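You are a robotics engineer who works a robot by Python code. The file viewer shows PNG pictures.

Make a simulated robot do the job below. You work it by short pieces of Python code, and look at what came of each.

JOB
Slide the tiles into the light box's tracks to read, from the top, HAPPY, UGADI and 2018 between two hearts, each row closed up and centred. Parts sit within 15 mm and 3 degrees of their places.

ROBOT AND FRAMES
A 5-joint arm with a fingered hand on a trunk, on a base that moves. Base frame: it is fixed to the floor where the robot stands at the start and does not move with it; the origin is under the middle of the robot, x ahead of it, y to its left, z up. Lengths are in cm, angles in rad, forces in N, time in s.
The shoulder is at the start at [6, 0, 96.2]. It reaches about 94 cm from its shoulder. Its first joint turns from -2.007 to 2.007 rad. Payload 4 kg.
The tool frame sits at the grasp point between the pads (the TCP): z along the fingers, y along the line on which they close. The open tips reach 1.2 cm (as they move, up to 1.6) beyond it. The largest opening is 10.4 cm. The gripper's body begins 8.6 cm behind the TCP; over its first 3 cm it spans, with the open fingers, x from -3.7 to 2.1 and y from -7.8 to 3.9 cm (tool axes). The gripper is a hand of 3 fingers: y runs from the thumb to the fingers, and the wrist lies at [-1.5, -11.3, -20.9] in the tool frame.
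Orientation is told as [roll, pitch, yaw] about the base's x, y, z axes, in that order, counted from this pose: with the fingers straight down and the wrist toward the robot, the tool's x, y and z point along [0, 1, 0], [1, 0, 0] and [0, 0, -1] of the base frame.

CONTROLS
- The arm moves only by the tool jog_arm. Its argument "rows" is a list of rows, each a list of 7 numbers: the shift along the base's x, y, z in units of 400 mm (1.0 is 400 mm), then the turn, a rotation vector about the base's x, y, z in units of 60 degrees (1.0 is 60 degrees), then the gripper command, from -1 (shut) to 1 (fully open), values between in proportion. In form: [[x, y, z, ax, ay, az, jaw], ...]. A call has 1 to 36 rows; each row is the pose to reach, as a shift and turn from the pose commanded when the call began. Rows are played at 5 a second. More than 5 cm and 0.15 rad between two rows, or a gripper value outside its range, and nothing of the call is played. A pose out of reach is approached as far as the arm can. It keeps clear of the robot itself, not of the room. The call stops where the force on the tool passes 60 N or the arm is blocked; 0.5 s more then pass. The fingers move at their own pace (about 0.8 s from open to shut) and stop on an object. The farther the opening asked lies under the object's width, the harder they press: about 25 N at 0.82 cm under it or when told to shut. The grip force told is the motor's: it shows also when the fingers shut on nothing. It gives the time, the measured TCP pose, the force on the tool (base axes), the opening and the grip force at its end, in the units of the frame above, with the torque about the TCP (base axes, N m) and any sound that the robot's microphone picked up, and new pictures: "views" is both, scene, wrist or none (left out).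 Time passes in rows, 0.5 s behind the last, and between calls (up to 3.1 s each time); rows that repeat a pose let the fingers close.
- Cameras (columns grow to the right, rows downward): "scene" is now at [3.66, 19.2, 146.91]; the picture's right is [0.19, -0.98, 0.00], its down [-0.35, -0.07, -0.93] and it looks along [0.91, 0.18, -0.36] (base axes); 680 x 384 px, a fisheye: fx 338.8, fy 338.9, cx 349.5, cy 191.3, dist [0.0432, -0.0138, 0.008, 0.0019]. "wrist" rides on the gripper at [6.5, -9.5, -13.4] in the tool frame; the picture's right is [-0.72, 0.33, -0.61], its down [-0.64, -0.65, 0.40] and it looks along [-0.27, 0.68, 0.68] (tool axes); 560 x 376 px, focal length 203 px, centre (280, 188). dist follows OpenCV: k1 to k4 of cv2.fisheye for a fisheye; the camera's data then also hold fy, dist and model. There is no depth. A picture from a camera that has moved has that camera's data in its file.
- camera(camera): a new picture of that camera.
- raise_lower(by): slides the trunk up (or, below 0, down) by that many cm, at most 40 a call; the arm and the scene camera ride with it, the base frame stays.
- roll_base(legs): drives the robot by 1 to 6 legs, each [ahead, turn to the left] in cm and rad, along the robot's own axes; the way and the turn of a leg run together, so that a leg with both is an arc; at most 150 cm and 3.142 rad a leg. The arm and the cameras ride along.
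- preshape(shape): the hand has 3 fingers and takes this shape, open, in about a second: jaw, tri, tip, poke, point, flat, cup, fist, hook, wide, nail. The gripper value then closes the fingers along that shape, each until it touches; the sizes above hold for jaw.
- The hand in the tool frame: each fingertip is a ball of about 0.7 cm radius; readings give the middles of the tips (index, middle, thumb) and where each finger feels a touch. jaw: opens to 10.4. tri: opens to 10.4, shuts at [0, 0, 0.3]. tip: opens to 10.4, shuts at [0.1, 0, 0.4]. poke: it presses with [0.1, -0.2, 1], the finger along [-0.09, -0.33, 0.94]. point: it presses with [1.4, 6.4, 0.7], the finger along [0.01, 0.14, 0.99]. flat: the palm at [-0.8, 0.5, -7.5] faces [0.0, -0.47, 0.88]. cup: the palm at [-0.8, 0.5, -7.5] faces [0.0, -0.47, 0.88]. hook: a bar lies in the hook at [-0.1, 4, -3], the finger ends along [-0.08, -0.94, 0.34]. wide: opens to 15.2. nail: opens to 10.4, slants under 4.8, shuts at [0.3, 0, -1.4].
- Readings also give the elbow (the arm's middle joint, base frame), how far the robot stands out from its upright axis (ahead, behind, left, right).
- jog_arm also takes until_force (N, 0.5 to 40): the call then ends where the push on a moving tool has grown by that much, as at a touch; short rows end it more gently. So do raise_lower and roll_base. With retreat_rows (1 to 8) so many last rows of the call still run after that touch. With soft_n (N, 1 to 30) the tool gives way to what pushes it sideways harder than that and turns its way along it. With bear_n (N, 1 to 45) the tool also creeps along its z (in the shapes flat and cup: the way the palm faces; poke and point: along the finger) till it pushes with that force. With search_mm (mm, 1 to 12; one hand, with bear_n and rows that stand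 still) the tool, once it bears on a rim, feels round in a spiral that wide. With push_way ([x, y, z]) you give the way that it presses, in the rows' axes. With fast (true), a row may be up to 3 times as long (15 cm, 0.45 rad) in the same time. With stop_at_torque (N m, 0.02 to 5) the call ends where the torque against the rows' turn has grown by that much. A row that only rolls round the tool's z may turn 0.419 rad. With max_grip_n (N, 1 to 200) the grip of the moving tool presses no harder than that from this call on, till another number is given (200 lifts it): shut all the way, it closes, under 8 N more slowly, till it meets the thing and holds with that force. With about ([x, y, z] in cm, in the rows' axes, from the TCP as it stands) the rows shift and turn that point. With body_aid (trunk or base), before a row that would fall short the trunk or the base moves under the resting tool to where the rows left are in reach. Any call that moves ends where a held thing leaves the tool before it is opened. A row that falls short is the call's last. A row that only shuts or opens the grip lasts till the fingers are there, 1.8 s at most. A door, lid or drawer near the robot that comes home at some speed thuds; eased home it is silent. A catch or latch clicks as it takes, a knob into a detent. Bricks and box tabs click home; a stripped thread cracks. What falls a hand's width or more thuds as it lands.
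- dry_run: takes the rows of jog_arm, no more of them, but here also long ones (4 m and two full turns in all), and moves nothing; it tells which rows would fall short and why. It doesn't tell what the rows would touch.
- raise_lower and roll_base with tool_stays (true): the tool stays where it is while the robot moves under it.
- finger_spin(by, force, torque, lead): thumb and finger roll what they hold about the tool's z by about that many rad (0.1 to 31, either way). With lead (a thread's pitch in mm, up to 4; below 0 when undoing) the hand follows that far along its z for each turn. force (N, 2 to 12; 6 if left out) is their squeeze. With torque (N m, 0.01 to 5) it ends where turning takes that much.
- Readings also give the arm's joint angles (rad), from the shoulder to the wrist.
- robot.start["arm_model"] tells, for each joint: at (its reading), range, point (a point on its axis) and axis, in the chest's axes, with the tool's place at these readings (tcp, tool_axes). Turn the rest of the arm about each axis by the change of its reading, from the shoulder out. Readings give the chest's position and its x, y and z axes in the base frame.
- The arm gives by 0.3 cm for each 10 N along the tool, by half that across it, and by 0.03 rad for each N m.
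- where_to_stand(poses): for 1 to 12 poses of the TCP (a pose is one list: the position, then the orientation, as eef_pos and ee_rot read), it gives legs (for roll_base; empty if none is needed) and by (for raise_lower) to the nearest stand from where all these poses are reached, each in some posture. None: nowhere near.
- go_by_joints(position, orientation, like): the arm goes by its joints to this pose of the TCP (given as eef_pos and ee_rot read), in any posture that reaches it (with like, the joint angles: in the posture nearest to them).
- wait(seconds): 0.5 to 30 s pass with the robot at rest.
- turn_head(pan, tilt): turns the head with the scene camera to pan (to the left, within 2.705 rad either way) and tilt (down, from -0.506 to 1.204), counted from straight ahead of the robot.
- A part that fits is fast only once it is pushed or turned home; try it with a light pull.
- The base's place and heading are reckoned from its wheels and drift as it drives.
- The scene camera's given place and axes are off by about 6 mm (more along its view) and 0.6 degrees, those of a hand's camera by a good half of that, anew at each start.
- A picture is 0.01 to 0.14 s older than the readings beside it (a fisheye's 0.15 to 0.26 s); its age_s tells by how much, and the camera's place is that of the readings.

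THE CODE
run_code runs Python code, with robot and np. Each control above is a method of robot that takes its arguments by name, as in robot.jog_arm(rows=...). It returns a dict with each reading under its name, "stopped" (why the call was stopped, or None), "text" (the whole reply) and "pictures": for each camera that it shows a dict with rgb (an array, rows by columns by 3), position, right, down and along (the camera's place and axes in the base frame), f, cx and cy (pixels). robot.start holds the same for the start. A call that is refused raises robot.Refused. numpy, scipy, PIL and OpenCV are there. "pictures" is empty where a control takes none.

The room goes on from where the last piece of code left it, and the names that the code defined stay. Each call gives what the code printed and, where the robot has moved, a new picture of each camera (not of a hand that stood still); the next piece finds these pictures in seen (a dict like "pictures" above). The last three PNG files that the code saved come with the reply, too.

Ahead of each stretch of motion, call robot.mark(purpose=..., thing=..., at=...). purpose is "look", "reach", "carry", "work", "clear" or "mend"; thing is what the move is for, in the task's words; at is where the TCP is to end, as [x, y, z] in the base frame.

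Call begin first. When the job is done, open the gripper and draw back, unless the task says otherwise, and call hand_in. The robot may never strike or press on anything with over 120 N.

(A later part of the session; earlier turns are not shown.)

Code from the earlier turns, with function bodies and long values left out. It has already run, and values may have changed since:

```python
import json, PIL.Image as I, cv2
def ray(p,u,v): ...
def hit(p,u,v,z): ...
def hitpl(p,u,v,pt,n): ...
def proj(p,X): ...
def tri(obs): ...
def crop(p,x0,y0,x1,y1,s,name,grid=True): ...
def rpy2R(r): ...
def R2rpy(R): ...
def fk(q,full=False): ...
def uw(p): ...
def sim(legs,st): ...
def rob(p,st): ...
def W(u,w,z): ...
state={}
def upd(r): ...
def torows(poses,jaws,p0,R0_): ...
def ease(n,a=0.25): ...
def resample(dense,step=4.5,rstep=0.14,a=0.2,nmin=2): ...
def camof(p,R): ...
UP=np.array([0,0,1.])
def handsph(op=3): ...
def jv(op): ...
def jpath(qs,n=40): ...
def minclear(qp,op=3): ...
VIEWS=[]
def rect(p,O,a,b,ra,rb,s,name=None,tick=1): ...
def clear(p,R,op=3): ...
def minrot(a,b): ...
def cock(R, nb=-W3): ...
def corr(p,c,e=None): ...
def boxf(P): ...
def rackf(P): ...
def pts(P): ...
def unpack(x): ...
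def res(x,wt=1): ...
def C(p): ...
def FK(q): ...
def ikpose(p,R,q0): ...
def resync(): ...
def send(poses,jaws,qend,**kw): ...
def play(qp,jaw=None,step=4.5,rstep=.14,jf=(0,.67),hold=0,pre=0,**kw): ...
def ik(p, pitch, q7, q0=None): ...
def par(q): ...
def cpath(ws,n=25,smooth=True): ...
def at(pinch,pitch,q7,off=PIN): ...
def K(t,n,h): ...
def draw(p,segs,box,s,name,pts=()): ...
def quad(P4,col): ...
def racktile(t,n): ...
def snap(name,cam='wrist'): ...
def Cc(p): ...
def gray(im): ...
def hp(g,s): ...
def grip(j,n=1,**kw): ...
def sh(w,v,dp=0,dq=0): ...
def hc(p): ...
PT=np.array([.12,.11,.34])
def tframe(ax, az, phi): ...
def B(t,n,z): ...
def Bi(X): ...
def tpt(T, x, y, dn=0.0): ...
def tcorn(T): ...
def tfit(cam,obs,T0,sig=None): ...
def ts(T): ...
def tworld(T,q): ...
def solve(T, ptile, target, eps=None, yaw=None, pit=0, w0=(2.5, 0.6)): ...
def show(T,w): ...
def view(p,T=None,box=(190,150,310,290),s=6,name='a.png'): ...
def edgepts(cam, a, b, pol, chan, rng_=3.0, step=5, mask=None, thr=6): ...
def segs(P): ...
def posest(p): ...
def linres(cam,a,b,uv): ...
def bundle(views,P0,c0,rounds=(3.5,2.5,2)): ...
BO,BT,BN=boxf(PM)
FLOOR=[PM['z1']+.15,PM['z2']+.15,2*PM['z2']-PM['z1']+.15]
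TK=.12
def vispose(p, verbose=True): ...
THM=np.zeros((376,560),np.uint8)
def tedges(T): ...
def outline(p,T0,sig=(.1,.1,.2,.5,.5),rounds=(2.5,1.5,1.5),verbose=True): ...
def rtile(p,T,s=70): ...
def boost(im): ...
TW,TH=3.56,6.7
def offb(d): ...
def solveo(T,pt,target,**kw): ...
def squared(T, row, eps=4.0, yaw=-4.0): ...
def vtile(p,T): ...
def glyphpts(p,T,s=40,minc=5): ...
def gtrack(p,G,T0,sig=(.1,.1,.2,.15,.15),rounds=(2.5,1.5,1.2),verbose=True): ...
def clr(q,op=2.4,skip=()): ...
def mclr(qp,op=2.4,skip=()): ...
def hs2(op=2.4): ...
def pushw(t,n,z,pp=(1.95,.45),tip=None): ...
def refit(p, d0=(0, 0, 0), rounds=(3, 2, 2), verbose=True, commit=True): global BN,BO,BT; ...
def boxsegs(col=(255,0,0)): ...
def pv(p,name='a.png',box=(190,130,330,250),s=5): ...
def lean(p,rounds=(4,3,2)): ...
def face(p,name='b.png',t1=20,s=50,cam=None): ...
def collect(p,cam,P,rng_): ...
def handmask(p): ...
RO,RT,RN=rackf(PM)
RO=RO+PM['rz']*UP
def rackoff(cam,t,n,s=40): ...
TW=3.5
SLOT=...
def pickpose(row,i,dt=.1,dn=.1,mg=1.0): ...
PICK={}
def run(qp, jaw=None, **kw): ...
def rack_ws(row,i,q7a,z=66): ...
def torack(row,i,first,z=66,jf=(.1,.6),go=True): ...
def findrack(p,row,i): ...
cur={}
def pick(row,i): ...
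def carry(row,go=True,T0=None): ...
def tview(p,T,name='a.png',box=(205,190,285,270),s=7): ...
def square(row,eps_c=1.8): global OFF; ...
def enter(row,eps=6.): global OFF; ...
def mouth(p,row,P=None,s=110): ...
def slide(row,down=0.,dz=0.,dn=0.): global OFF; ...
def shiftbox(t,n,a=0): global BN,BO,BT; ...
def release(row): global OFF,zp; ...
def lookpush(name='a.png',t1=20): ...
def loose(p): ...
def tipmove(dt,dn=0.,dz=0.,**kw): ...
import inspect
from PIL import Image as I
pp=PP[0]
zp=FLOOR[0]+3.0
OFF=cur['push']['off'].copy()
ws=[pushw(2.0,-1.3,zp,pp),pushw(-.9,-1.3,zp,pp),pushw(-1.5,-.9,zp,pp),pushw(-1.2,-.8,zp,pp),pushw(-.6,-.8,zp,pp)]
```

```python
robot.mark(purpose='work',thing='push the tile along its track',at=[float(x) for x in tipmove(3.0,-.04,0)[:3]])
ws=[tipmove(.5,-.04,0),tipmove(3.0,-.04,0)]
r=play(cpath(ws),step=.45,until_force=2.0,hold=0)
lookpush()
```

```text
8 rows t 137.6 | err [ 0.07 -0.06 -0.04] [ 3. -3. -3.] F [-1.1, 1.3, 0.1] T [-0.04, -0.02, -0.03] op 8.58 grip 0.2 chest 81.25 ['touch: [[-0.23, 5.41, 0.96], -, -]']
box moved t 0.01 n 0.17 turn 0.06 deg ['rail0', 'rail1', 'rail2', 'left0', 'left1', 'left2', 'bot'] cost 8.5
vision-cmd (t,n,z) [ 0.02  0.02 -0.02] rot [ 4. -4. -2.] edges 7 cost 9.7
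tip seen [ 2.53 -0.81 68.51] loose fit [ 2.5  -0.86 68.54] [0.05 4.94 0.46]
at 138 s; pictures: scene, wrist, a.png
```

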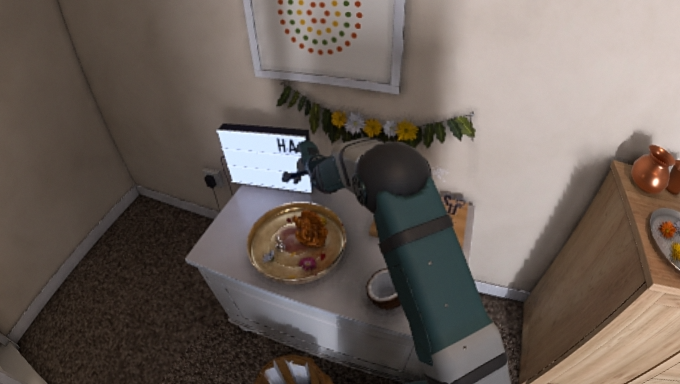

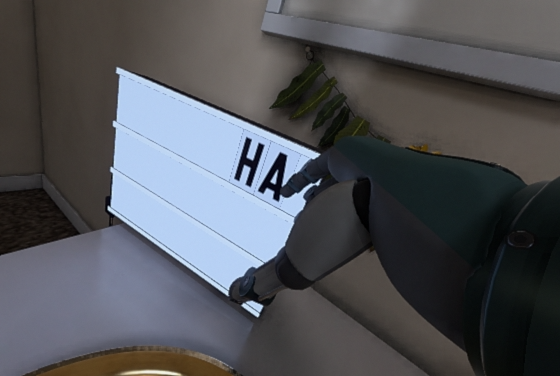

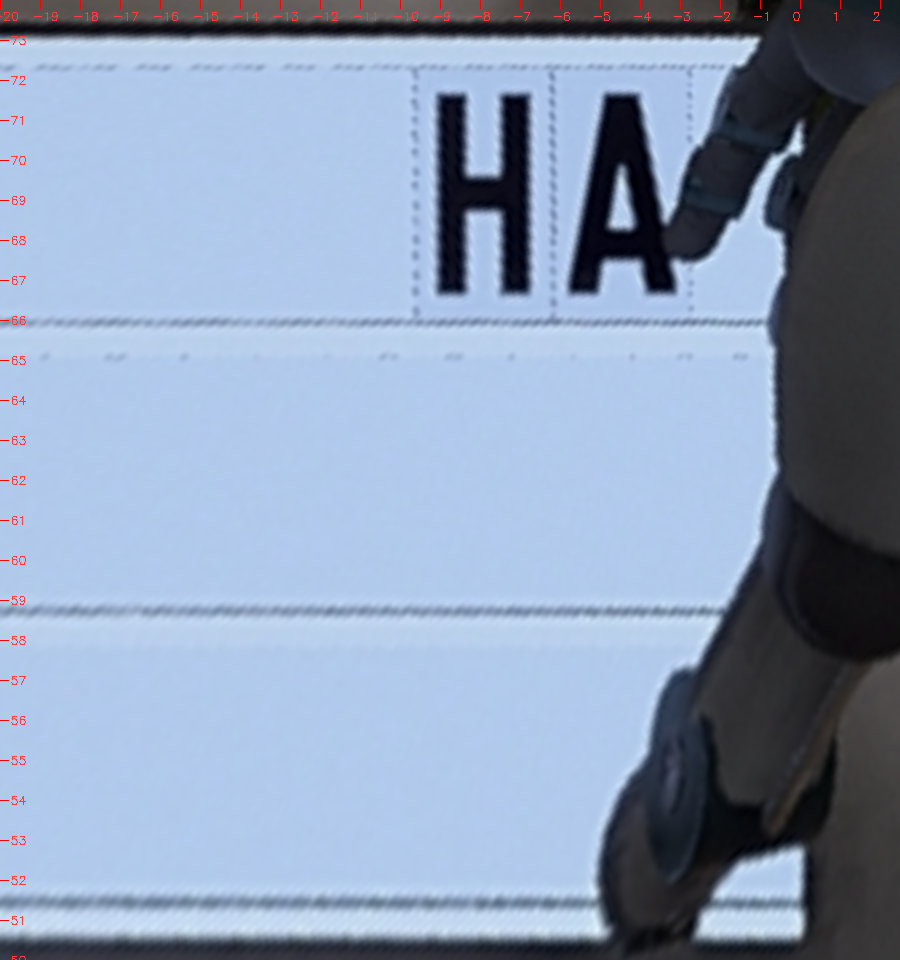

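```python
import time
first=[tipmove(-.3,-.9,0),np.r_[B(-8,-2.5,64.5),2.55,.25]]
torack(0,2,first,jf=(.3,.65),go=False)
print(SLOT[0],PICK[0,2])
```

```text
{'box': (1.6, 'i2'), 'wall': (1.4, 'wr'), 'idol': (4.0, 't3'), 'plate': (9.9, 'thumb'), 'table': (9.7, 'i1'), 'coco': (12.4, 'i2')}
lowest tip over the rack 60.0
[('H', 4.83, 10.28), ('A', 9.129999999999999, 10.28), ('P', 13.43, 10.28), ('P', 17.729999999999997, 10.28), ('Y', 22.03, 10.28)] (np.float64(18.662261912099495), array([116.22, -12.75,  57.69,   3.45,  -2.75]), array([20.46, 20.45, -0.4 ,  7.19]), array([ 0.11,  1.19,  0.76,  1.5 , -2.75]), (1.0, 'wr'))
at 138 s; pictures: none, as the robot has not moved
```

```python
torack(0,2,first,jf=(.3,.65))
```

```text
{'box': (1.6, 'i2'), 'wall': (1.4, 'wr'), 'idol': (4.0, 't3'), 'plate': (9.9, 'thumb'), 'table': (9.7, 'i1'), 'coco': (12.4, 'i2')}
lowest tip over the rack 60.0
32 rows t 144.4 | err [ 0.01 -0.02 -0.08] [ 0.  1. -4.] F [0.0, 0.9, 0.0] T [0.02, 0.02, 0.02] op 2.39 grip 0.0 chest 81.25 []
rack offset [0.09 0.06 0.98] 4
4 rows t 145.7 | err [-0.19 -0.11  0.08] [ 1.  1. -2.] F [-0.2, -0.2, -0.5] T [0.03, 0.01, 0.03] op 2.39 grip 0.1 chest 81.25 []
rack offset [0.17 0.07 0.98] 4
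pinch from slot middle: t 0.99 n -0.06 h 3.75 [[0.0, 1.87, 0.45], [-0.89, -0.41, -4.72], [-0.02, -1.97, 0.3]]
at 146 s; pictures: scene, wrist, a.png
```

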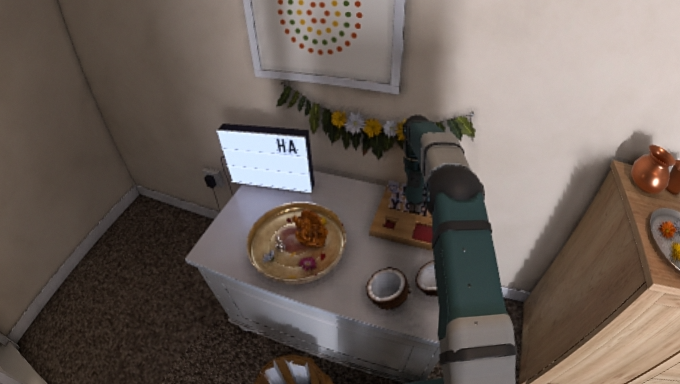

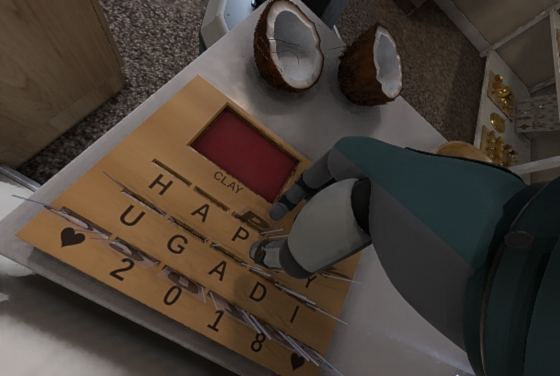

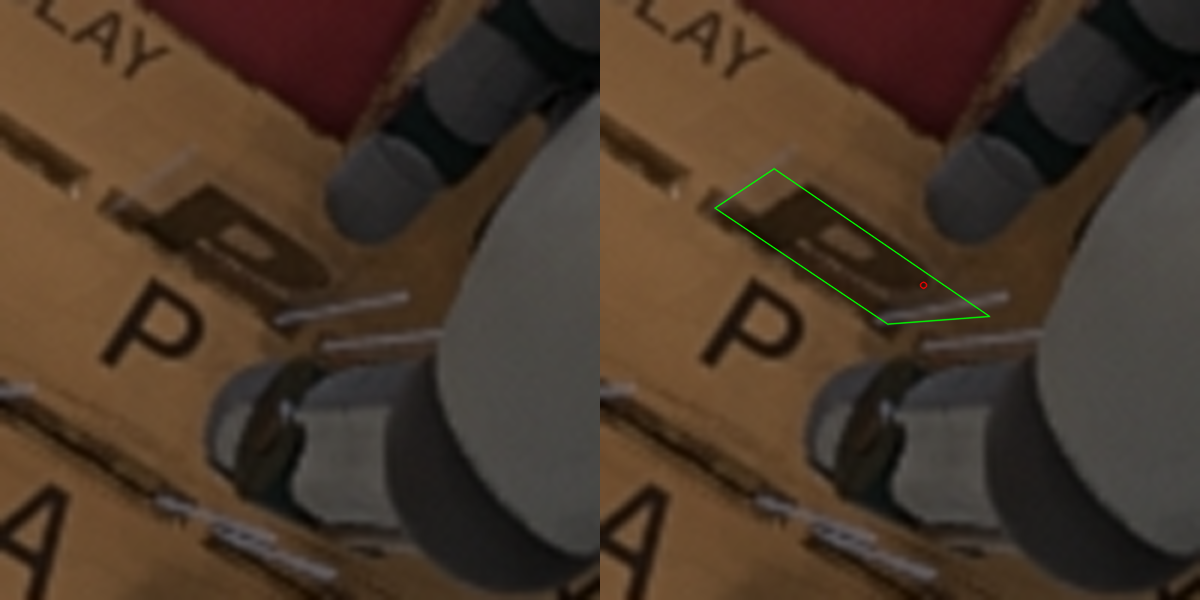

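```python
r=pick(0,2)
def carry(row,go=True,T0=None):
    T=np.array([np.radians(5.6),np.radians(1.5),np.radians(cur['phi0']+2),2.9,1.25]) if T0 is None else T0;cur['T']=T
    zb=FLOOR[row]+(.6 if row<2 else 2.3)
    wP=solve(T,tpt(T,0,TH),(-1.1,1.3,zb),yaw=-8);w=par(state['qc']);u=uw(w)[0]
    zm=max(67.5,wP[2]-2)
    ws=[np.r_[W(u+.3,uw(w)[1]-1.6,65.7),w[3]-.13,w[4]+.45],np.r_[W((u+47)/2,28,zm),2.9,-0.8],np.r_[wP[:3]-3.5*BT-1.0*BN+UP*(.3 if row==0 else 2.5),wP[3]+.08,wP[4]-.35],wP]
    qp=cpath(ws);print(mclr(qp,.2))
    cs=[[FK(q)[0]+FK(q)[1]@v for v in tcorn(T).values()] for q in qp[10:]];cs=np.array(cs).reshape(-1,3);uws=np.array([uw(x) for x in cs])
    over=(uws[:,0]<32)&(uws[:,1]>31.3+3.4*row);print('tile lowest %.1f'%cs[:,2].min(),'over other tiles',cs[over,2].min() if over.any() else None,'max t %.2f'%Bi(cs)[:,0].max())
    if not go:return
    r=run(qp,max_grip_n=4)
    p=snap('presq');p['held']=True;cur['presq']=p
    refit(p,commit=False);vispose(p)
    cur['T']=T=outline(p,T,rounds=(3.5,2.5,1.5,1.5));cur['G']=glyphpts(p,T);vtile(p,T)
    tview(p,T)
carry(0,go=False)
```

```text
2 rows t 147.7 | err [-0.18 -0.1   0.04] [-0.  3. -5.] F [-0.6, 1.1, -0.5] T [0.03, 0.06, -0.05] op 0.0 grip 8.3 chest 81.25 ['touch: [[0.04, 0.02, 0.64], -, [0.09, -0.52, -0.21]]']
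[[0.04, 0.02, 0.64], None, [0.09, -0.52, -0.21]] [[0.31, 0.45, 0.39], [-0.95, -0.31, -5.33], [-0.01, -0.93, 0.31]]
10 rows t 150.2 | err [-0.14  0.07  0.18] [ 0. -0. -2.] F [-0.3, -0.1, -0.9] T [0.01, 0.01, 0.03] op 0.0 grip 7.8 chest 81.25 ['touch: [[-0.01, -0.2, 0.5], -, [0.05, -0.14, 0.27]]']
[[0.16, 0.27, 0.46], [-0.81, -0.16, -5.9], [0.03, -0.84, 0.2]]
{'box': (5.0, 'thumb'), 'wall': (1.6, 'i3'), 'idol': (9.0, 'i3'), 'plate': (14.4, 'i2'), 'table': (9.5, 'thumb'), 'coco': (11.1, 'i2')}
tile lowest 58.1 over other tiles 58.10131722320708 max t -1.09
at 150 s; pictures: scene, wrist, b.png
```

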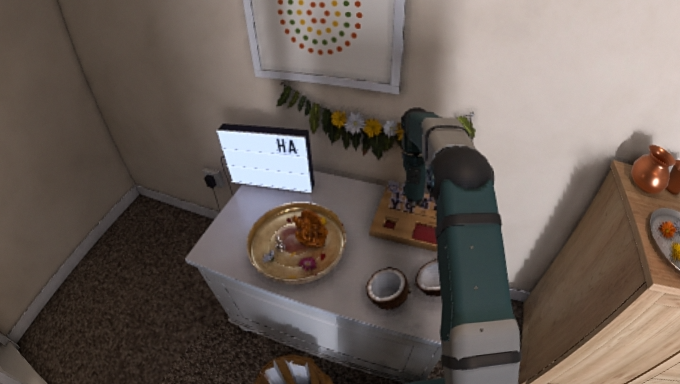

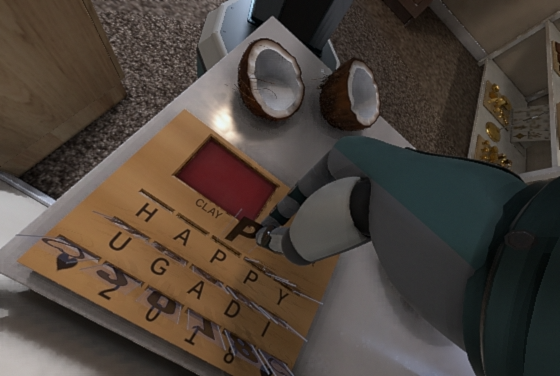

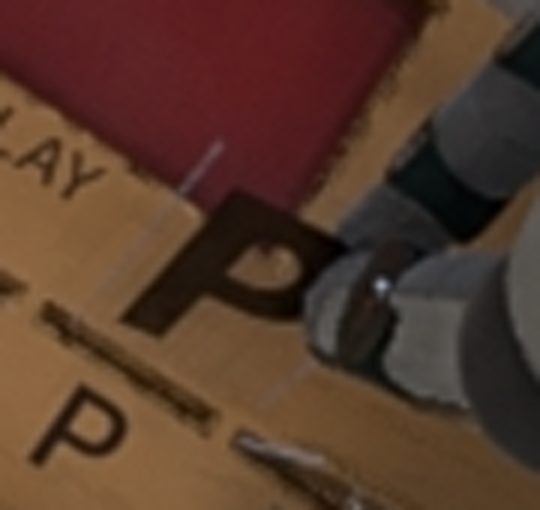

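```python
GONE={(0,0),(0,1),(0,2)}
def tileclr(qp,T):
    pts_=np.array([tpt(T,x,y) for x in(0,TW/2,TW) for y in(TH,TH*.75,TH/2)]);best=(99,None)
    for k,q in enumerate(qp):
        p,R=FK(q);X=p+pts_@R.T-RO;tt,nn,hh=X@RT,X@RN,X[:,2]
        for rr in SLOT:
            for ii,(nm,tc,n0) in enumerate(SLOT[rr]):
                if (rr,ii) in GONE:continue
                d=np.linalg.norm(np.c_[np.maximum(abs(tt-tc)-TW/2,0),np.maximum(abs(nn-n0)-.3,0),np.maximum(hh-5.0,0)],axis=1).min()
                if d<best[0]:best=(round(float(d),2),(rr,ii,k))
    return best
def carry(row,go=True,T0=None):
    T=np.array([np.radians(5.6),np.radians(1.5),np.radians(cur['phi0']+2),2.9,1.25]) if T0 is None else T0;cur['T']=T
    zb=FLOOR[row]+(.6 if row<2 else 2.3)
    wP=solve(T,tpt(T,0,TH),(-1.1,1.3,zb),yaw=-8);w=par(state['qc']);u=uw(w)[0]
    zm=max(67.5,wP[2]-2)
    ws=[np.r_[W(u+.3,uw(w)[1]-1.6,65.7),w[3]-.13,w[4]+.45],np.r_[W((u+47)/2,28,zm),2.9,-0.8],np.r_[wP[:3]-3.5*BT-1.0*BN+UP*(.3 if row==0 else 2.5),wP[3]+.08,wP[4]-.35],wP]
    qp=cpath(ws);print(mclr(qp,.2))
    cs=[[FK(q)[0]+FK(q)[1]@v for v in tcorn(T).values()] for q in qp];cs=np.array(cs).reshape(-1,3)
    tc_=tileclr(qp,T);print('tile lowest %.1f'%cs[:,2].min(),'to other tiles',tc_,'max t %.2f'%Bi(cs)[:,0].max())
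    if not go or tc_[0]<.5:return
    r=run(qp,max_grip_n=4)
    p=snap('presq');p['held']=True;cur['presq']=p
    refit(p,commit=False);vispose(p)
    cur['T']=T=outline(p,T,rounds=(3.5,2.5,1.5,1.5));cur['G']=glyphpts(p,T);vtile(p,T)
    tview(p,T)
carry(0)
```

```text
{'box': (5.0, 'thumb'), 'wall': (1.6, 'i3'), 'idol': (9.0, 'i3'), 'plate': (14.4, 'i2'), 'table': (9.5, 'thumb'), 'coco': (11.1, 'i2')}
tile lowest 55.8 to other tiles (0.65, (0, 3, 0)) max t -1.09
33 rows t 157.1 | err [ 0.11  0.08 -0.03] [-1. -0.  1.] F [-0.3, -0.4, 0.1] T [0.03, 0.04, 0.02] op 0.0 grip 3.6 chest 81.25 ['touch: [[0.05, -0.05, 0.33], -, [0.09, -0.18, 0.35]]']
box moved t 0.09 n -0.01 turn 0.12 deg ['rail0', 'rail1', 'rail2', 'toplip', 'topb', 'back', 'face0', 'face1', 'face2', 'left2', 'bot'] cost 8.6
vision-cmd (t,n,z) [0.02 0.19 0.01] rot [-2.  0. -1.] edges 11 cost 9.6
ax -7.0 az 5.9 phi 9.3 a 2.84 b 1.27 {'L': (13, 0.03, 0.07), 'To': (1, -0.09, 0.0), 'Bo': (3, 0.01, 0.39), 'R': (4, 0.21, 0.06)}
seen: eps,yaw,pit [ 26.5 -19.7  -6. ] pinch [-5.97  1.09 70.06] {'TL': array([-4.09,  2.18, 72.3 ]), 'BL': array([-1.12,  1.48, 66.33]), 'BR': array([-4.12,  0.3 , 64.98]), 'TR': array([-7.1 ,  1.  , 70.94])}
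at 157 s; pictures: scene, wrist, a.png
```

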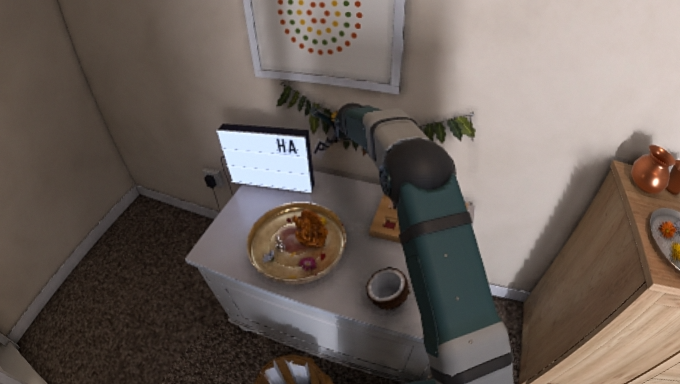

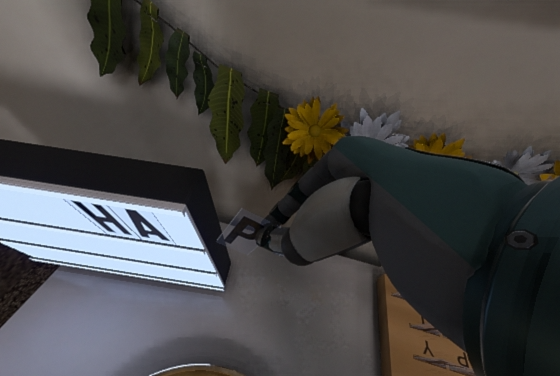

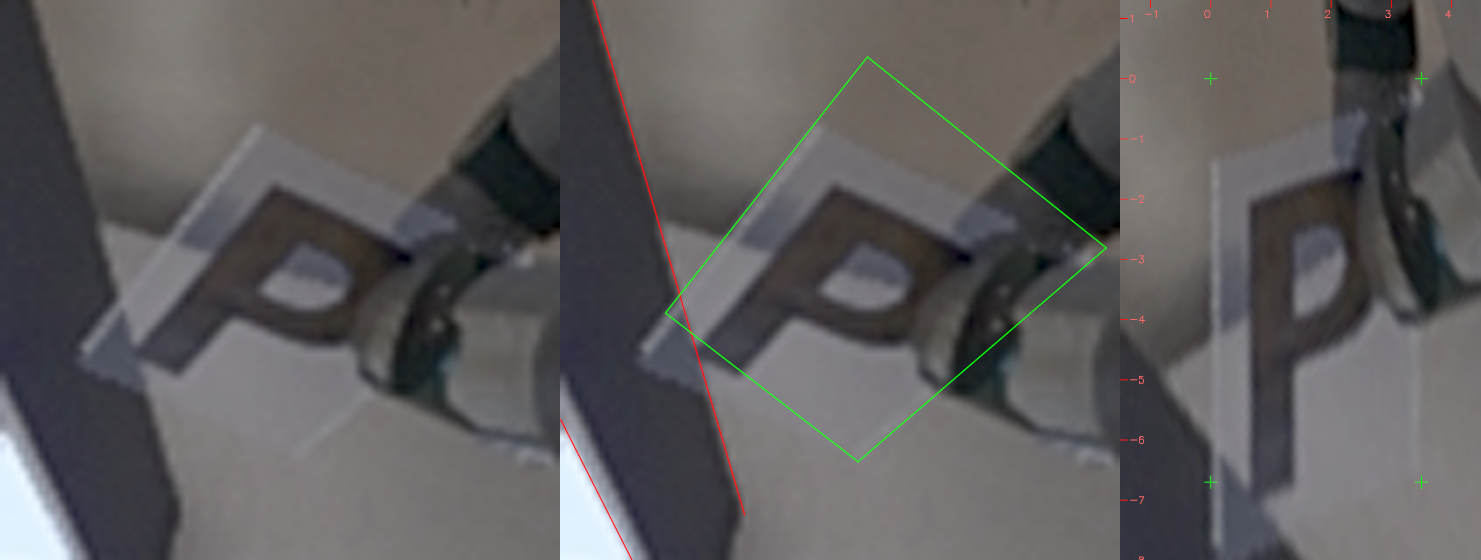

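```python
def oscore(p,T,ch=None):
    cam=hc(p)
    if ch is None: im=p['rgb'].astype(np.float32);ch=cv2.GaussianBlur(im[...,2]*1.5-im[...,0]*.5,(0,0),.5)
    sc=0;out={}
    for k,(a,b,pol) in tedges(T).items():
        v=np.array(edgepts(cam,a,b,pol,ch,1.5,step=2.5,mask=THM,thr=1.5))
        if len(v):
            r_=linres(cam,a,b,v);out[k]=round(float(np.exp(-(r_/.4)**2/2).sum()),1);sc+=out[k]
    return sc,out
def multifit(p,T0,dax=(-4,0,4),daz=(-5,0,5),db=(-.4,0,.3),dph=(-4,0,4),sig=(.1,.1,.2,.5,.5)):
    res_=[]
    for a1 in dax:
        for a2 in daz:
            for b_ in db:
                for ph in dph:
                    T=T0+np.r_[np.radians([a1,a2,ph]),0,b_]
                    try:T=outline(p,T,sig=sig,rounds=(2.5,1.5,1.5),verbose=False)
                    except Exception:continue
                    s_,o=oscore(p,T);res_.append((s_,T,o))
    res_.sort(key=lambda x:-x[0])
    for s_,T,o in res_[:4]:print('%.1f'%s_,ts(T),o)
    return np.median([x[1] for x in res_[:5] if x[0]>res_[0][0]-1.5],0)
p=cur['presq'];t0=time.time()
T=multifit(p,np.array([np.radians(5.6),np.radians(1.5),np.radians(cur['phi0']+2),2.9,1.25]));print(time.time()-t0)
vtile(p,T);tview(p,T)
```

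```text
31.3 ax 8.9 az 13.3 phi 7.7 a 2.93 b 1.89 {'L': 15.9, 'Bo': 10.8, 'R': 4.6}
30.5 ax 8.9 az 13.5 phi 7.7 a 2.93 b 1.92 {'L': 15.9, 'Bo': 10.8, 'R': 3.8}
30.4 ax 8.8 az 13.4 phi 7.7 a 2.93 b 1.90 {'L': 15.9, 'Bo': 10.7, 'R': 3.8}
30.4 ax 9.0 az 13.6 phi 7.7 a 2.93 b 1.93 {'L': 15.9, 'Bo': 10.8, 'R': 3.7}
30.37489151954651
seen: eps,yaw,pit [ 27.9  -3.3 -10.9] pinch [-5.97  1.09 70.06] {'TL': array([-4.25,  1.62, 73.07]), 'BL': array([-1.17,  0.35, 67.25]), 'BR': array([-4.28,  0.15, 65.65]), 'TR': array([-7.36,  1.42, 71.47])}
at 157 s; pictures: a.png
```

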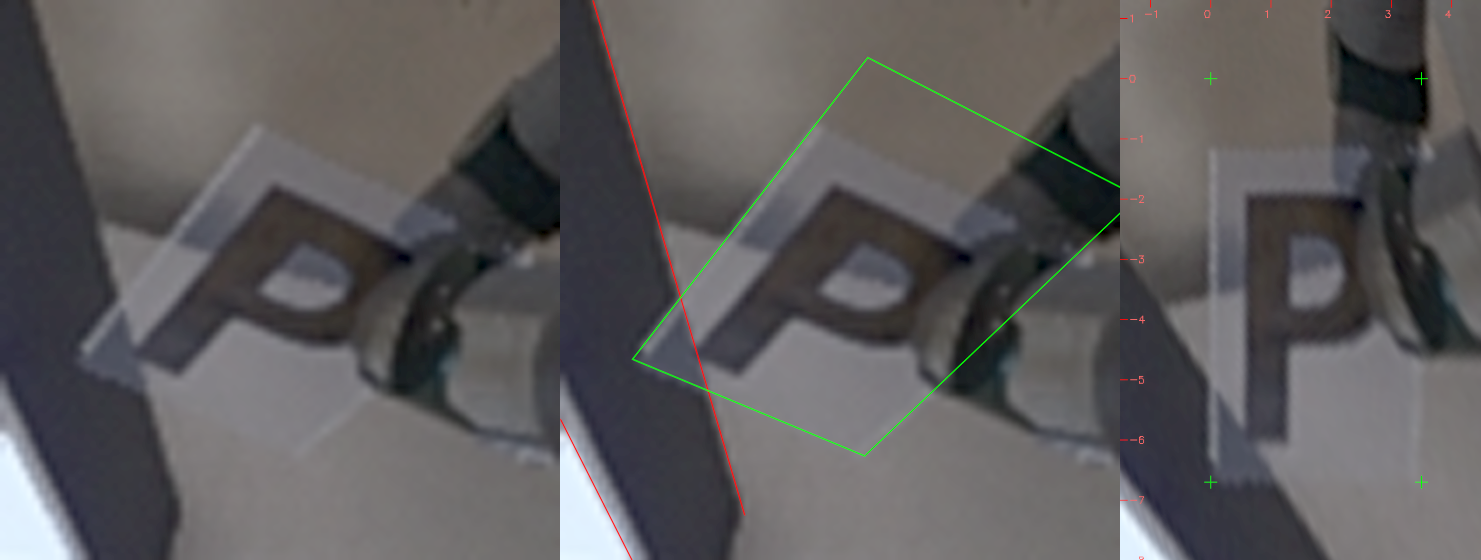

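```python
T=multifit(p,np.array([np.radians(7),np.radians(3),np.radians(8),2.9,.55]),dax=(0,),daz=(-4,0,4),db=(-.2,0,.2),dph=(-3,3))
vtile(p,T);tview(p,T)
```

```text
30.6 ax 8.2 az 5.9 phi 9.2 a 2.91 b 0.70 {'L': 13.4, 'To': 7.5, 'Bo': 9.6, 'R': 0.1}
30.4 ax 8.9 az 13.4 phi 7.7 a 2.93 b 1.91 {'L': 15.9, 'Bo': 10.8, 'R': 3.7}
30.1 ax 8.7 az 6.0 phi 9.0 a 2.91 b 0.72 {'L': 13.9, 'To': 6.6, 'Bo': 9.6, 'R': 0.0}
30.0 ax 8.6 az 6.0 phi 9.0 a 2.91 b 0.71 {'L': 13.9, 'To': 6.6, 'Bo': 9.5, 'R': 0.0}
seen: eps,yaw,pit [25.5 -4.3 -3.8] pinch [-5.97  1.09 70.06] {'TL': array([-3.65,  1.36, 71.95]), 'BL': array([-0.77,  0.91, 65.91]), 'BR': array([-3.92,  0.65, 64.43]), 'TR': array([-6.8 ,  1.09, 70.46])}
at 157 s; pictures: a.png
```

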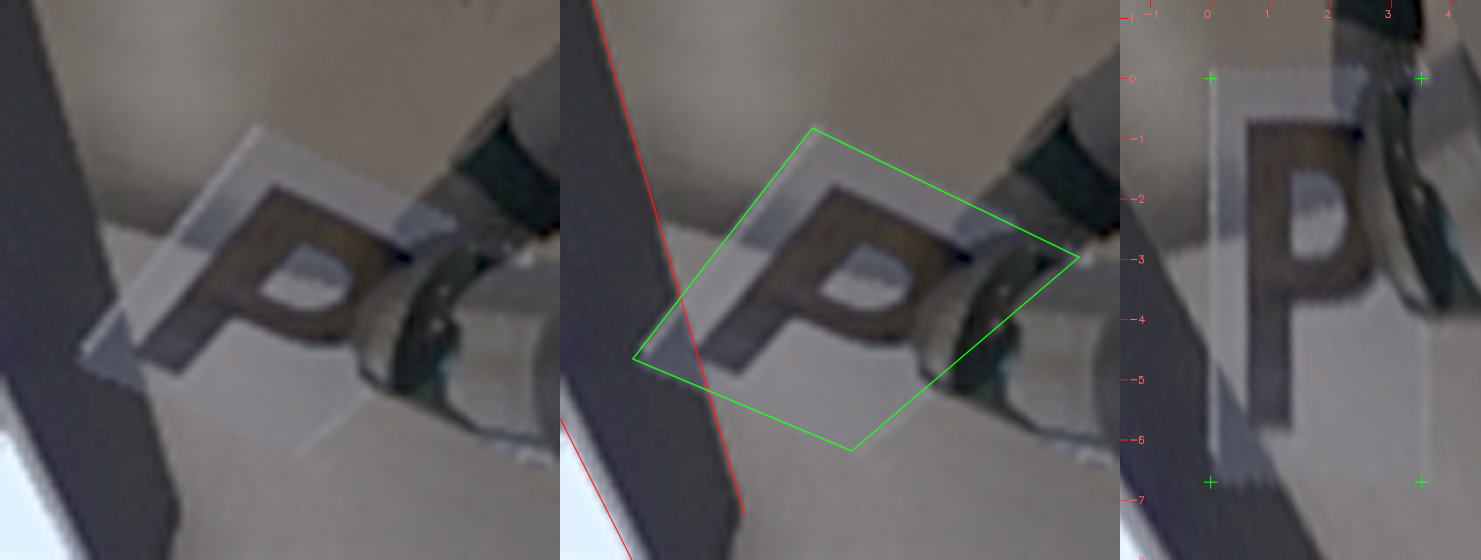

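```python
print(PT,TK,TW,TH)
for k,v in enumerate(VIEWS):
    if v.get('held'):print(k,v['name'],v['tips'][0],v['tips'][2])
ims=[]
for v in [v for v in VIEWS if v['name']=='presq']:
    ims.append(draw(hc(v),[],(208,195,283,265),8,None))
I.fromarray(boost(np.hstack(ims))).save('a.png')
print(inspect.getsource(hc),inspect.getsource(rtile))
```

```text
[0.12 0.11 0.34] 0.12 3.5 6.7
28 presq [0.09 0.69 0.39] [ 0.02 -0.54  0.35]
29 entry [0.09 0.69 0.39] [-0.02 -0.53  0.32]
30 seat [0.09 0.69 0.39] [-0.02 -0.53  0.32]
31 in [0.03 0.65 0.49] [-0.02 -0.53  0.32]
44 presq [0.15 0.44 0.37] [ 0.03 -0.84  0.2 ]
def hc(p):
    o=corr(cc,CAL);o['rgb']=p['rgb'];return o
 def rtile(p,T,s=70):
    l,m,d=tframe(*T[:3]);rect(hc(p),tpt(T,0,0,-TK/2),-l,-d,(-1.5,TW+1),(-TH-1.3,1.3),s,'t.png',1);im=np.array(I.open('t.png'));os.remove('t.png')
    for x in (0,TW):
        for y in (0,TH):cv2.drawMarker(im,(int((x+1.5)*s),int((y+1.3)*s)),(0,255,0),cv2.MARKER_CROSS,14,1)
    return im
at 157 s; pictures: a.png
```

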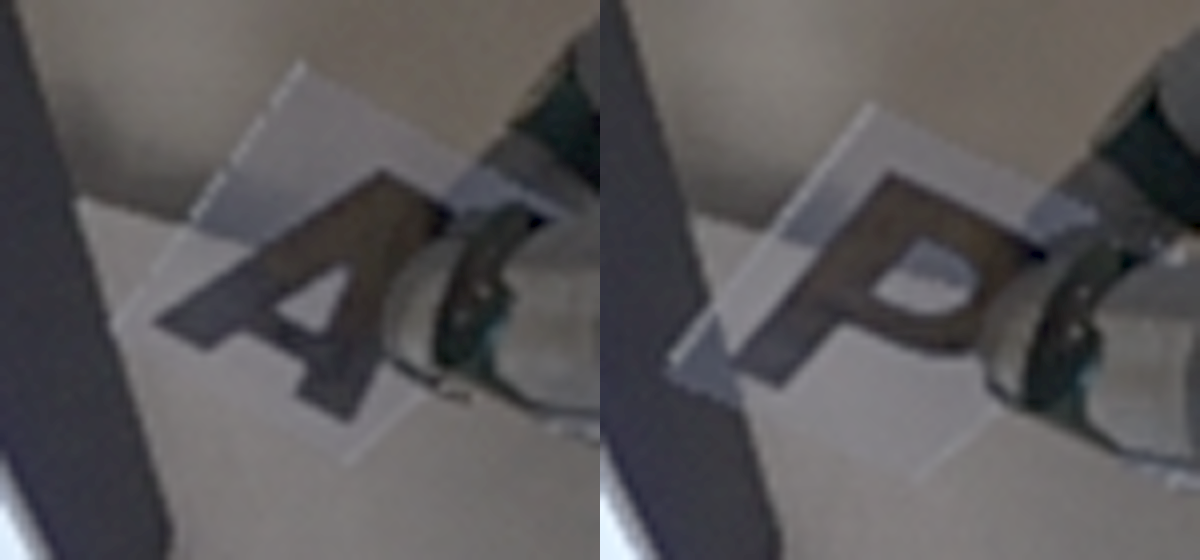

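```python
PT0=np.array([.12,.11,.34])
def setPT(p=None):
    global PT
    PT=PT0.copy() if p is None else (p['tips'][0]+p['tips'][2])/2+np.array([.07,.035,-.03])
setPT(p);print(PT)
T=multifit(p,np.array([np.radians(7),np.radians(3),np.radians(8),2.9,.9]),dax=(0,),daz=(-4,0,4),db=(-.2,0,.2),dph=(-3,3))
vtile(p,T);tview(p,T)
```

```text
[ 0.16 -0.16  0.26]
32.7 ax 7.9 az 5.0 phi 9.5 a 2.90 b 1.01 {'L': 12.9, 'To': 7.5, 'Bo': 9.0, 'R': 3.3}
32.4 ax 7.9 az 5.1 phi 9.5 a 2.90 b 1.01 {'L': 12.9, 'To': 7.5, 'Bo': 8.7, 'R': 3.3}
32.3 ax 7.6 az 5.0 phi 9.5 a 2.90 b 0.99 {'L': 12.9, 'To': 7.4, 'Bo': 8.5, 'R': 3.5}
32.0 ax 9.1 az 8.5 phi 8.5 a 2.92 b 1.65 {'L': 15.9, 'Bo': 11.5, 'R': 4.6}
seen: eps,yaw,pit [25.  -5.1 -3. ] pinch [-5.92  0.83 70.18] {'TL': array([-3.72,  1.14, 72.3 ]), 'BL': array([-0.9 ,  0.79, 66.24]), 'BR': array([-4.07,  0.47, 64.78]), 'TR': array([-6.89,  0.83, 70.85])}
at 157 s; pictures: a.png
```

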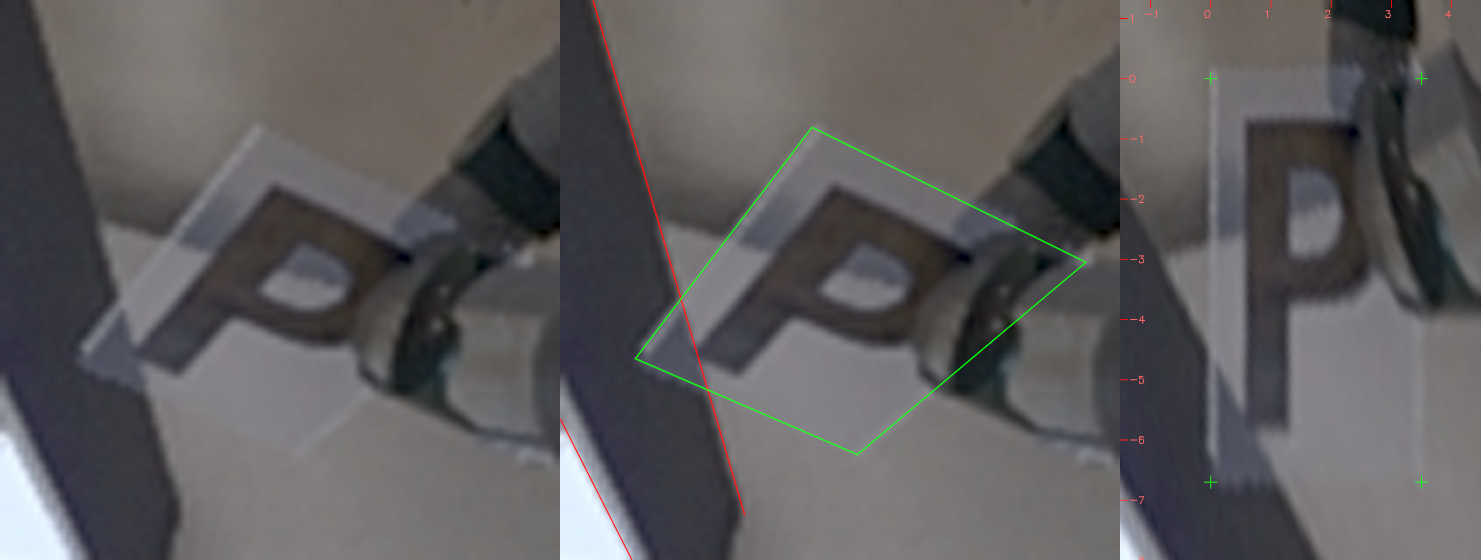

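```python
cur['T']=T;cur['G']=glyphpts(p,T)
def heldpic(name):
    p=snap(name);p['held']=True;cur[name]=p;setPT(p);d,_=refit(p,commit=False);p['d']=d;vispose(p);return p
def square(row,eps_c=1.0,offt=-.05):
    global OFF
    p=cur['presq'];T=cur['T'].copy();OFF=p['off']+(offt-p['off']@BT)*BT;w0=par(state['qc'])
    a,c_,pn=tworld(T,state['qc']);bl=c_['BL']+offb(OFF)
    Cpt=B(0,bl[1],bl[2])-OFF;T2=T.copy()
    for _ in range(3):
        w=at(Cpt,w0[3],w0[4],tpt(T2,0,TH));a=tworld(T2,ik(w[:3],*w[3:])[0])[0];T2[2]+=a[0]-np.radians(eps_c)
    ws=[at(Cpt,w0[3],w0[4],tpt(T+(T2-T)*f,0,TH)) for f in np.linspace(0,1,7)];show(T2,ws[-1])
    T3=T2.copy();T3[2]-=np.radians(5);print('expect',ts(T3))
    wE=solveo(T3,tpt(T3,0,TH),(-.35,-.6,FLOOR[row]+.7),eps=6)
    robot.mark(purpose='work',thing="square the tile against the light box's side",at=[float(x) for x in ws[-1][:3]])
    r=play(cpath(ws,8),step=.6)
    robot.mark(purpose='carry',thing='tile into its track',at=[float(x) for x in B(-.9,-.1,FLOOR[row]+5.5)])
    r=play(cpath([sh(ws[-1],-.75*BT-.3*BN),wE]),step=1.1)
    p=heldpic('entry')
    Tg=gtrack(p,cur['G'],T3,rounds=(3.5,2.5,1.5,1.2));To=outline(p,Tg);cur['T']=T=(Tg+To)/2;vtile(p,T);tview(p,T)
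square(0)
```

```text
q [-0.19  0.96  0.95  0.47  0.91] e 0.01 eps,yaw,pit [ 1.  -1.6 -5. ] pinch [-2.94  1.01 71.86] TL [-0.06  1.18 72.9 ] BL [ 0.06  0.6  66.23] BR [-3.44  0.5  66.18]
expect ax 7.9 az 5.1 phi 28.4 a 2.90 b 1.01
8 rows t 158.9 | err [ 0.   -0.08 -0.  ] [ 4.  0. -6.] F [-1.4, -1.4, 0.3] T [0.0, -0.01, -0.03] op 0.0 grip 3.3 chest 81.25 ['touch: [[0.16, -0.1, 0.42], -, [0.09, -0.18, 0.32]]']
3 rows t 160.0 | err [ 0.13 -0.07 -0.06] [ 3.  2. -4.] F [0.1, -1.0, -0.5] T [-0.01, 0.03, 0.02] op 0.0 grip 4.5 chest 81.25 ['touch: [[0.11, -0.1, 0.42], -, [0.08, -0.17, 0.29]]']
box moved t -0.04 n 0.08 turn 0.12 deg ['rail0', 'rail1', 'rail2', 'toplip', 'topb', 'back', 'face1', 'left1', 'face2', 'left2', 'bot'] cost 5.2
vision-cmd (t,n,z) [0.02 0.18 0.05] rot [ 4.  1. -5.] edges 11 cost 6.5
glyph ax 16.2 az 8.9 phi 29.3 a 2.84 b 1.33 n 143 of 662 mad 0.22
ax 5.5 az 5.7 phi 31.1 a 2.92 b 0.99 {'L': (10, -0.18, 0.33), 'To': (10, 0.04, 0.15), 'Bo': (11, 0.02, 0.15), 'R': (4, -0.26, 0.02)}
seen: eps,yaw,pit [ 4.4  4.1 -0.6] pinch [-3.67 -0.51 71.81] {'TL': array([-0.89, -0.7 , 73.19]), 'BL': array([-0.38, -0.77, 66.51]), 'BR': array([-3.86, -0.52, 66.24]), 'TR': array([-4.37, -0.45, 72.92])}
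at 160 s; pictures: scene, wrist, a.png
```

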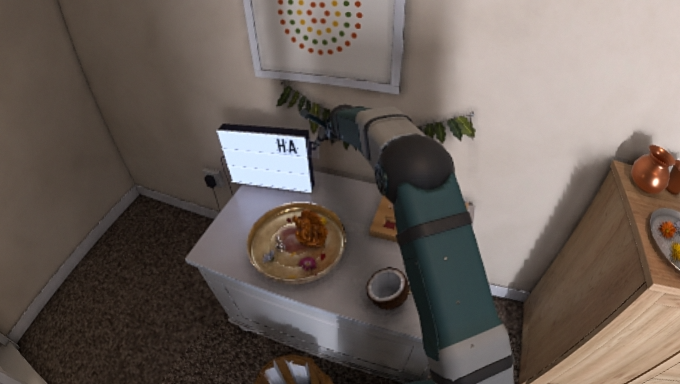

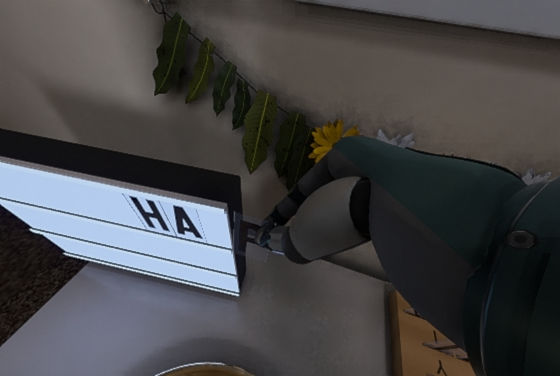

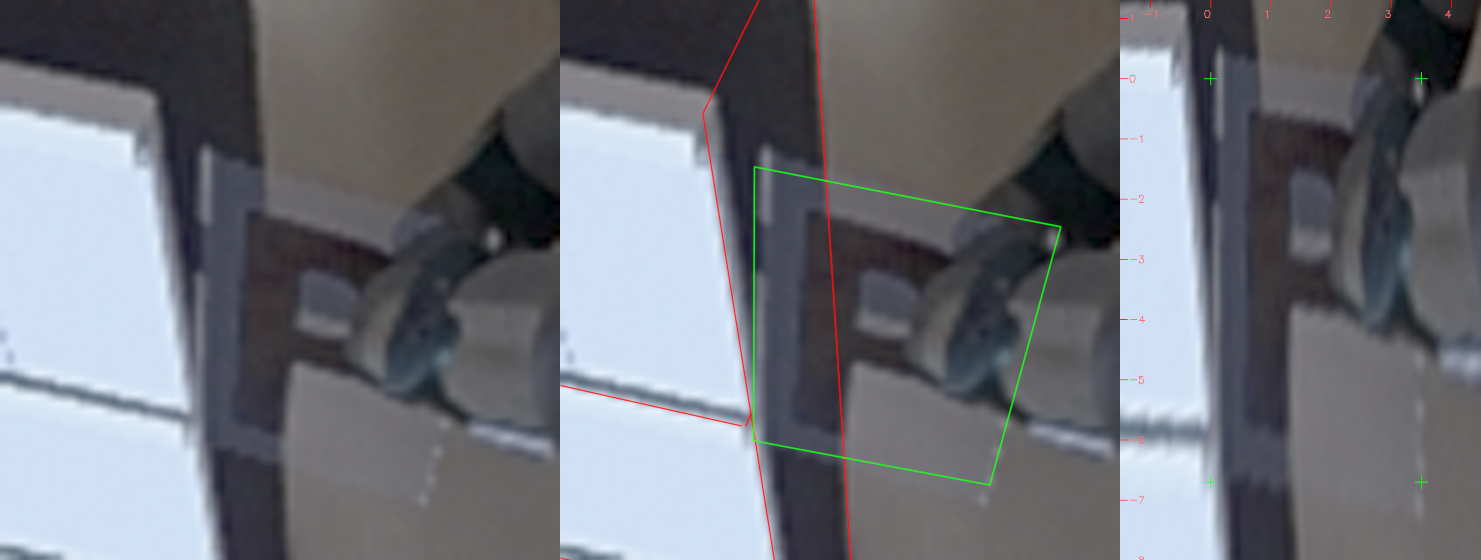

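```python
p=cur['entry']
To=multifit(p,np.array([np.radians(5.5),np.radians(5.7),np.radians(31),2.92,.99]),dax=(-2,2),daz=(-2,2),db=(0,),dph=(-2,2))
Tg=gtrack(p,cur['G'],To,sig=(.05,.05,.1,.1,.1),rounds=(1.5,1.2))
cur['T']=T=(To+Tg)/2;vtile(p,T);tview(p,T)
```

```text
30.0 ax 5.4 az 5.6 phi 31.1 a 2.93 b 0.99 {'L': 6.8, 'To': 9.5, 'Bo': 10.5, 'R': 3.2}
29.9 ax 5.4 az 5.6 phi 31.2 a 2.93 b 0.99 {'L': 6.7, 'To': 9.5, 'Bo': 10.5, 'R': 3.2}
29.9 ax 5.4 az 5.7 phi 31.2 a 2.93 b 0.99 {'L': 6.8, 'To': 9.4, 'Bo': 10.5, 'R': 3.2}
29.9 ax 5.4 az 5.6 phi 31.2 a 2.93 b 0.99 {'L': 6.7, 'To': 9.5, 'Bo': 10.5, 'R': 3.2}
glyph ax 5.7 az 5.6 phi 30.3 a 2.91 b 0.97 n 136 of 662 mad 0.15
seen: eps,yaw,pit [ 4.  -1.3 -1.8] pinch [-3.67 -0.51 71.81] {'TL': array([-0.83, -0.41, 72.99]), 'BL': array([-0.36, -0.62, 66.31]), 'BR': array([-3.85, -0.7 , 66.07]), 'TR': array([-4.32, -0.49, 72.75])}
at 160 s; pictures: a.png
```

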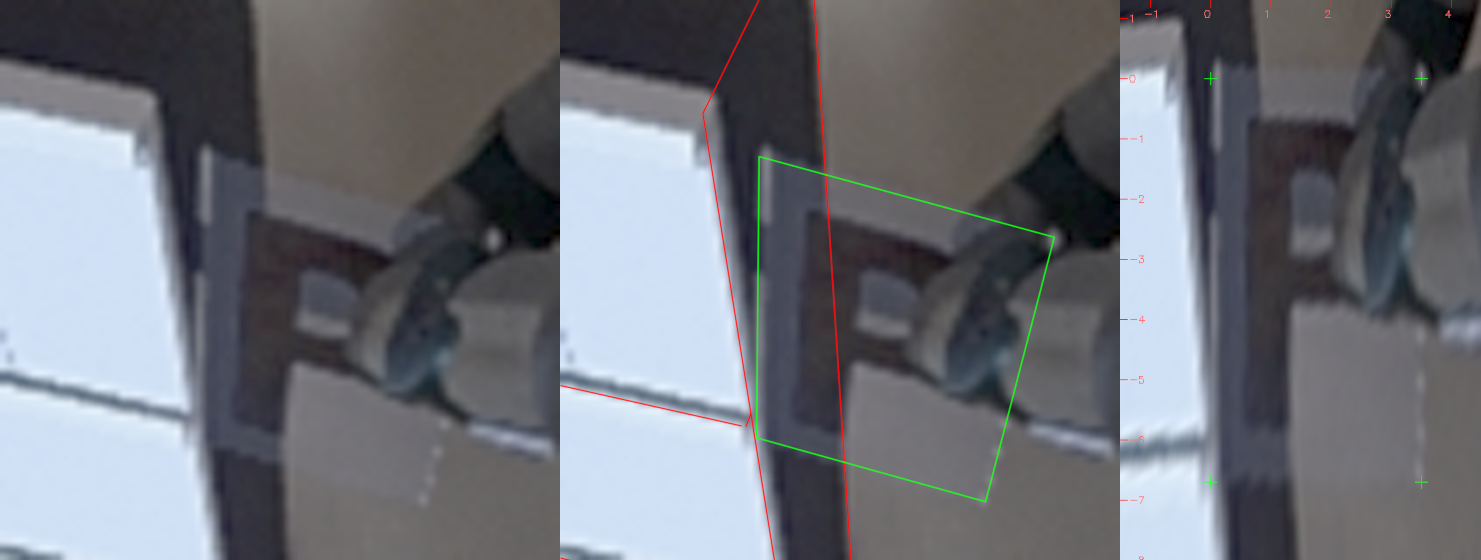

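```python
def enter(row,eps=6.):
    global OFF
    p=cur['entry'];T=cur['T'];OFF=p['off'].copy();F=FLOOR[row]
    wA=solveo(T,tpt(T,0,TH),(.4,-.5,F+.6),eps=eps);wB=solveo(T,tpt(T,0,TH),(.42,.06,F+.55),eps=eps)
    pn=tworld(T,ik(wB[:3],*wB[3:])[0])[2]+offb(OFF)
    if pn[1]<.13: wB=sh(wB,(.13-pn[1])*BN)
    wC=sh(wB,-.47*UP);show(T,wC)
    r=play(cpath([wA,wB,wC]),step=.5)
    p=heldpic('seat')
    Tg=gtrack(p,cur['G'],T+np.radians([2,1,-1,0,0]),sig=(.07,.07,.1,.05,.05),rounds=(2,1.5,1.2));print('free',end=' ');vtile(p,T);a,c_=vtile(p,Tg);cur['Ts']=Tg
    print('bottom edge over floor at the mouth %.2f'%(c_['BL'][2]-c_['BL'][0]*np.tan(np.radians(a[0]))-F));tview(p,Tg)
enter(0)
I.fromarray(mouth(cur['seat'],0)).save('b.png')
```

```text
q [-0.19  0.88  1.18  0.2   0.88] e 0.01 eps,yaw,pit [ 6.  -1.6  0. ] pinch [-3.09 -0.05 71.13] TL [-0.29  0.03 72.41] BL [ 0.41  0.03 65.74] BR [-3.07 -0.07 65.38]
5 rows t 161.3 | err [ 0.04 -0.04 -0.12] [ 3. -1. -2.] F [0.2, -0.1, 0.1] T [-0.01, 0.04, 0.0] op 0.0 grip 4.3 chest 81.25 ['touch: [[0.1, -0.19, 0.21], -, [0.12, -0.3, 0.25]]']
box moved t -0.10 n 0.04 turn 0.17 deg ['rail0', 'rail1', 'rail2', 'toplip', 'topb', 'back', 'face1', 'left1', 'face2', 'left2', 'bot'] cost 5.0
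vision-cmd (t,n,z) [-0.03  0.07 -0.08] rot [ 2. -2. -4.] edges 11 cost 7.1
glyph ax 5.1 az 6.1 phi 32.2 a 3.01 b 1.29 n 88 of 662 mad 0.23
free seen: eps,yaw,pit [ 6.2 -1.9  0. ] pinch [-3.17 -0.14 71.03] {'TL': array([-0.38, -0.04, 72.32]), 'BL': array([ 0.34, -0.04, 65.66]), 'BR': array([-3.13, -0.16, 65.28]), 'TR': array([-3.85, -0.16, 71.94])}
seen: eps,yaw,pit [ 4.7 -2.  -0.7] pinch [-3.17 -0.14 71.03] {'TL': array([-0.28, -0.02, 72.56]), 'BL': array([ 0.28, -0.1 , 65.89]), 'BR': array([-3.21, -0.22, 65.6 ]), 'TR': array([-3.76, -0.14, 72.28])}
bottom edge over floor at the mouth 0.14
at 161 s; pictures: scene, wrist, a.png, b.png
```

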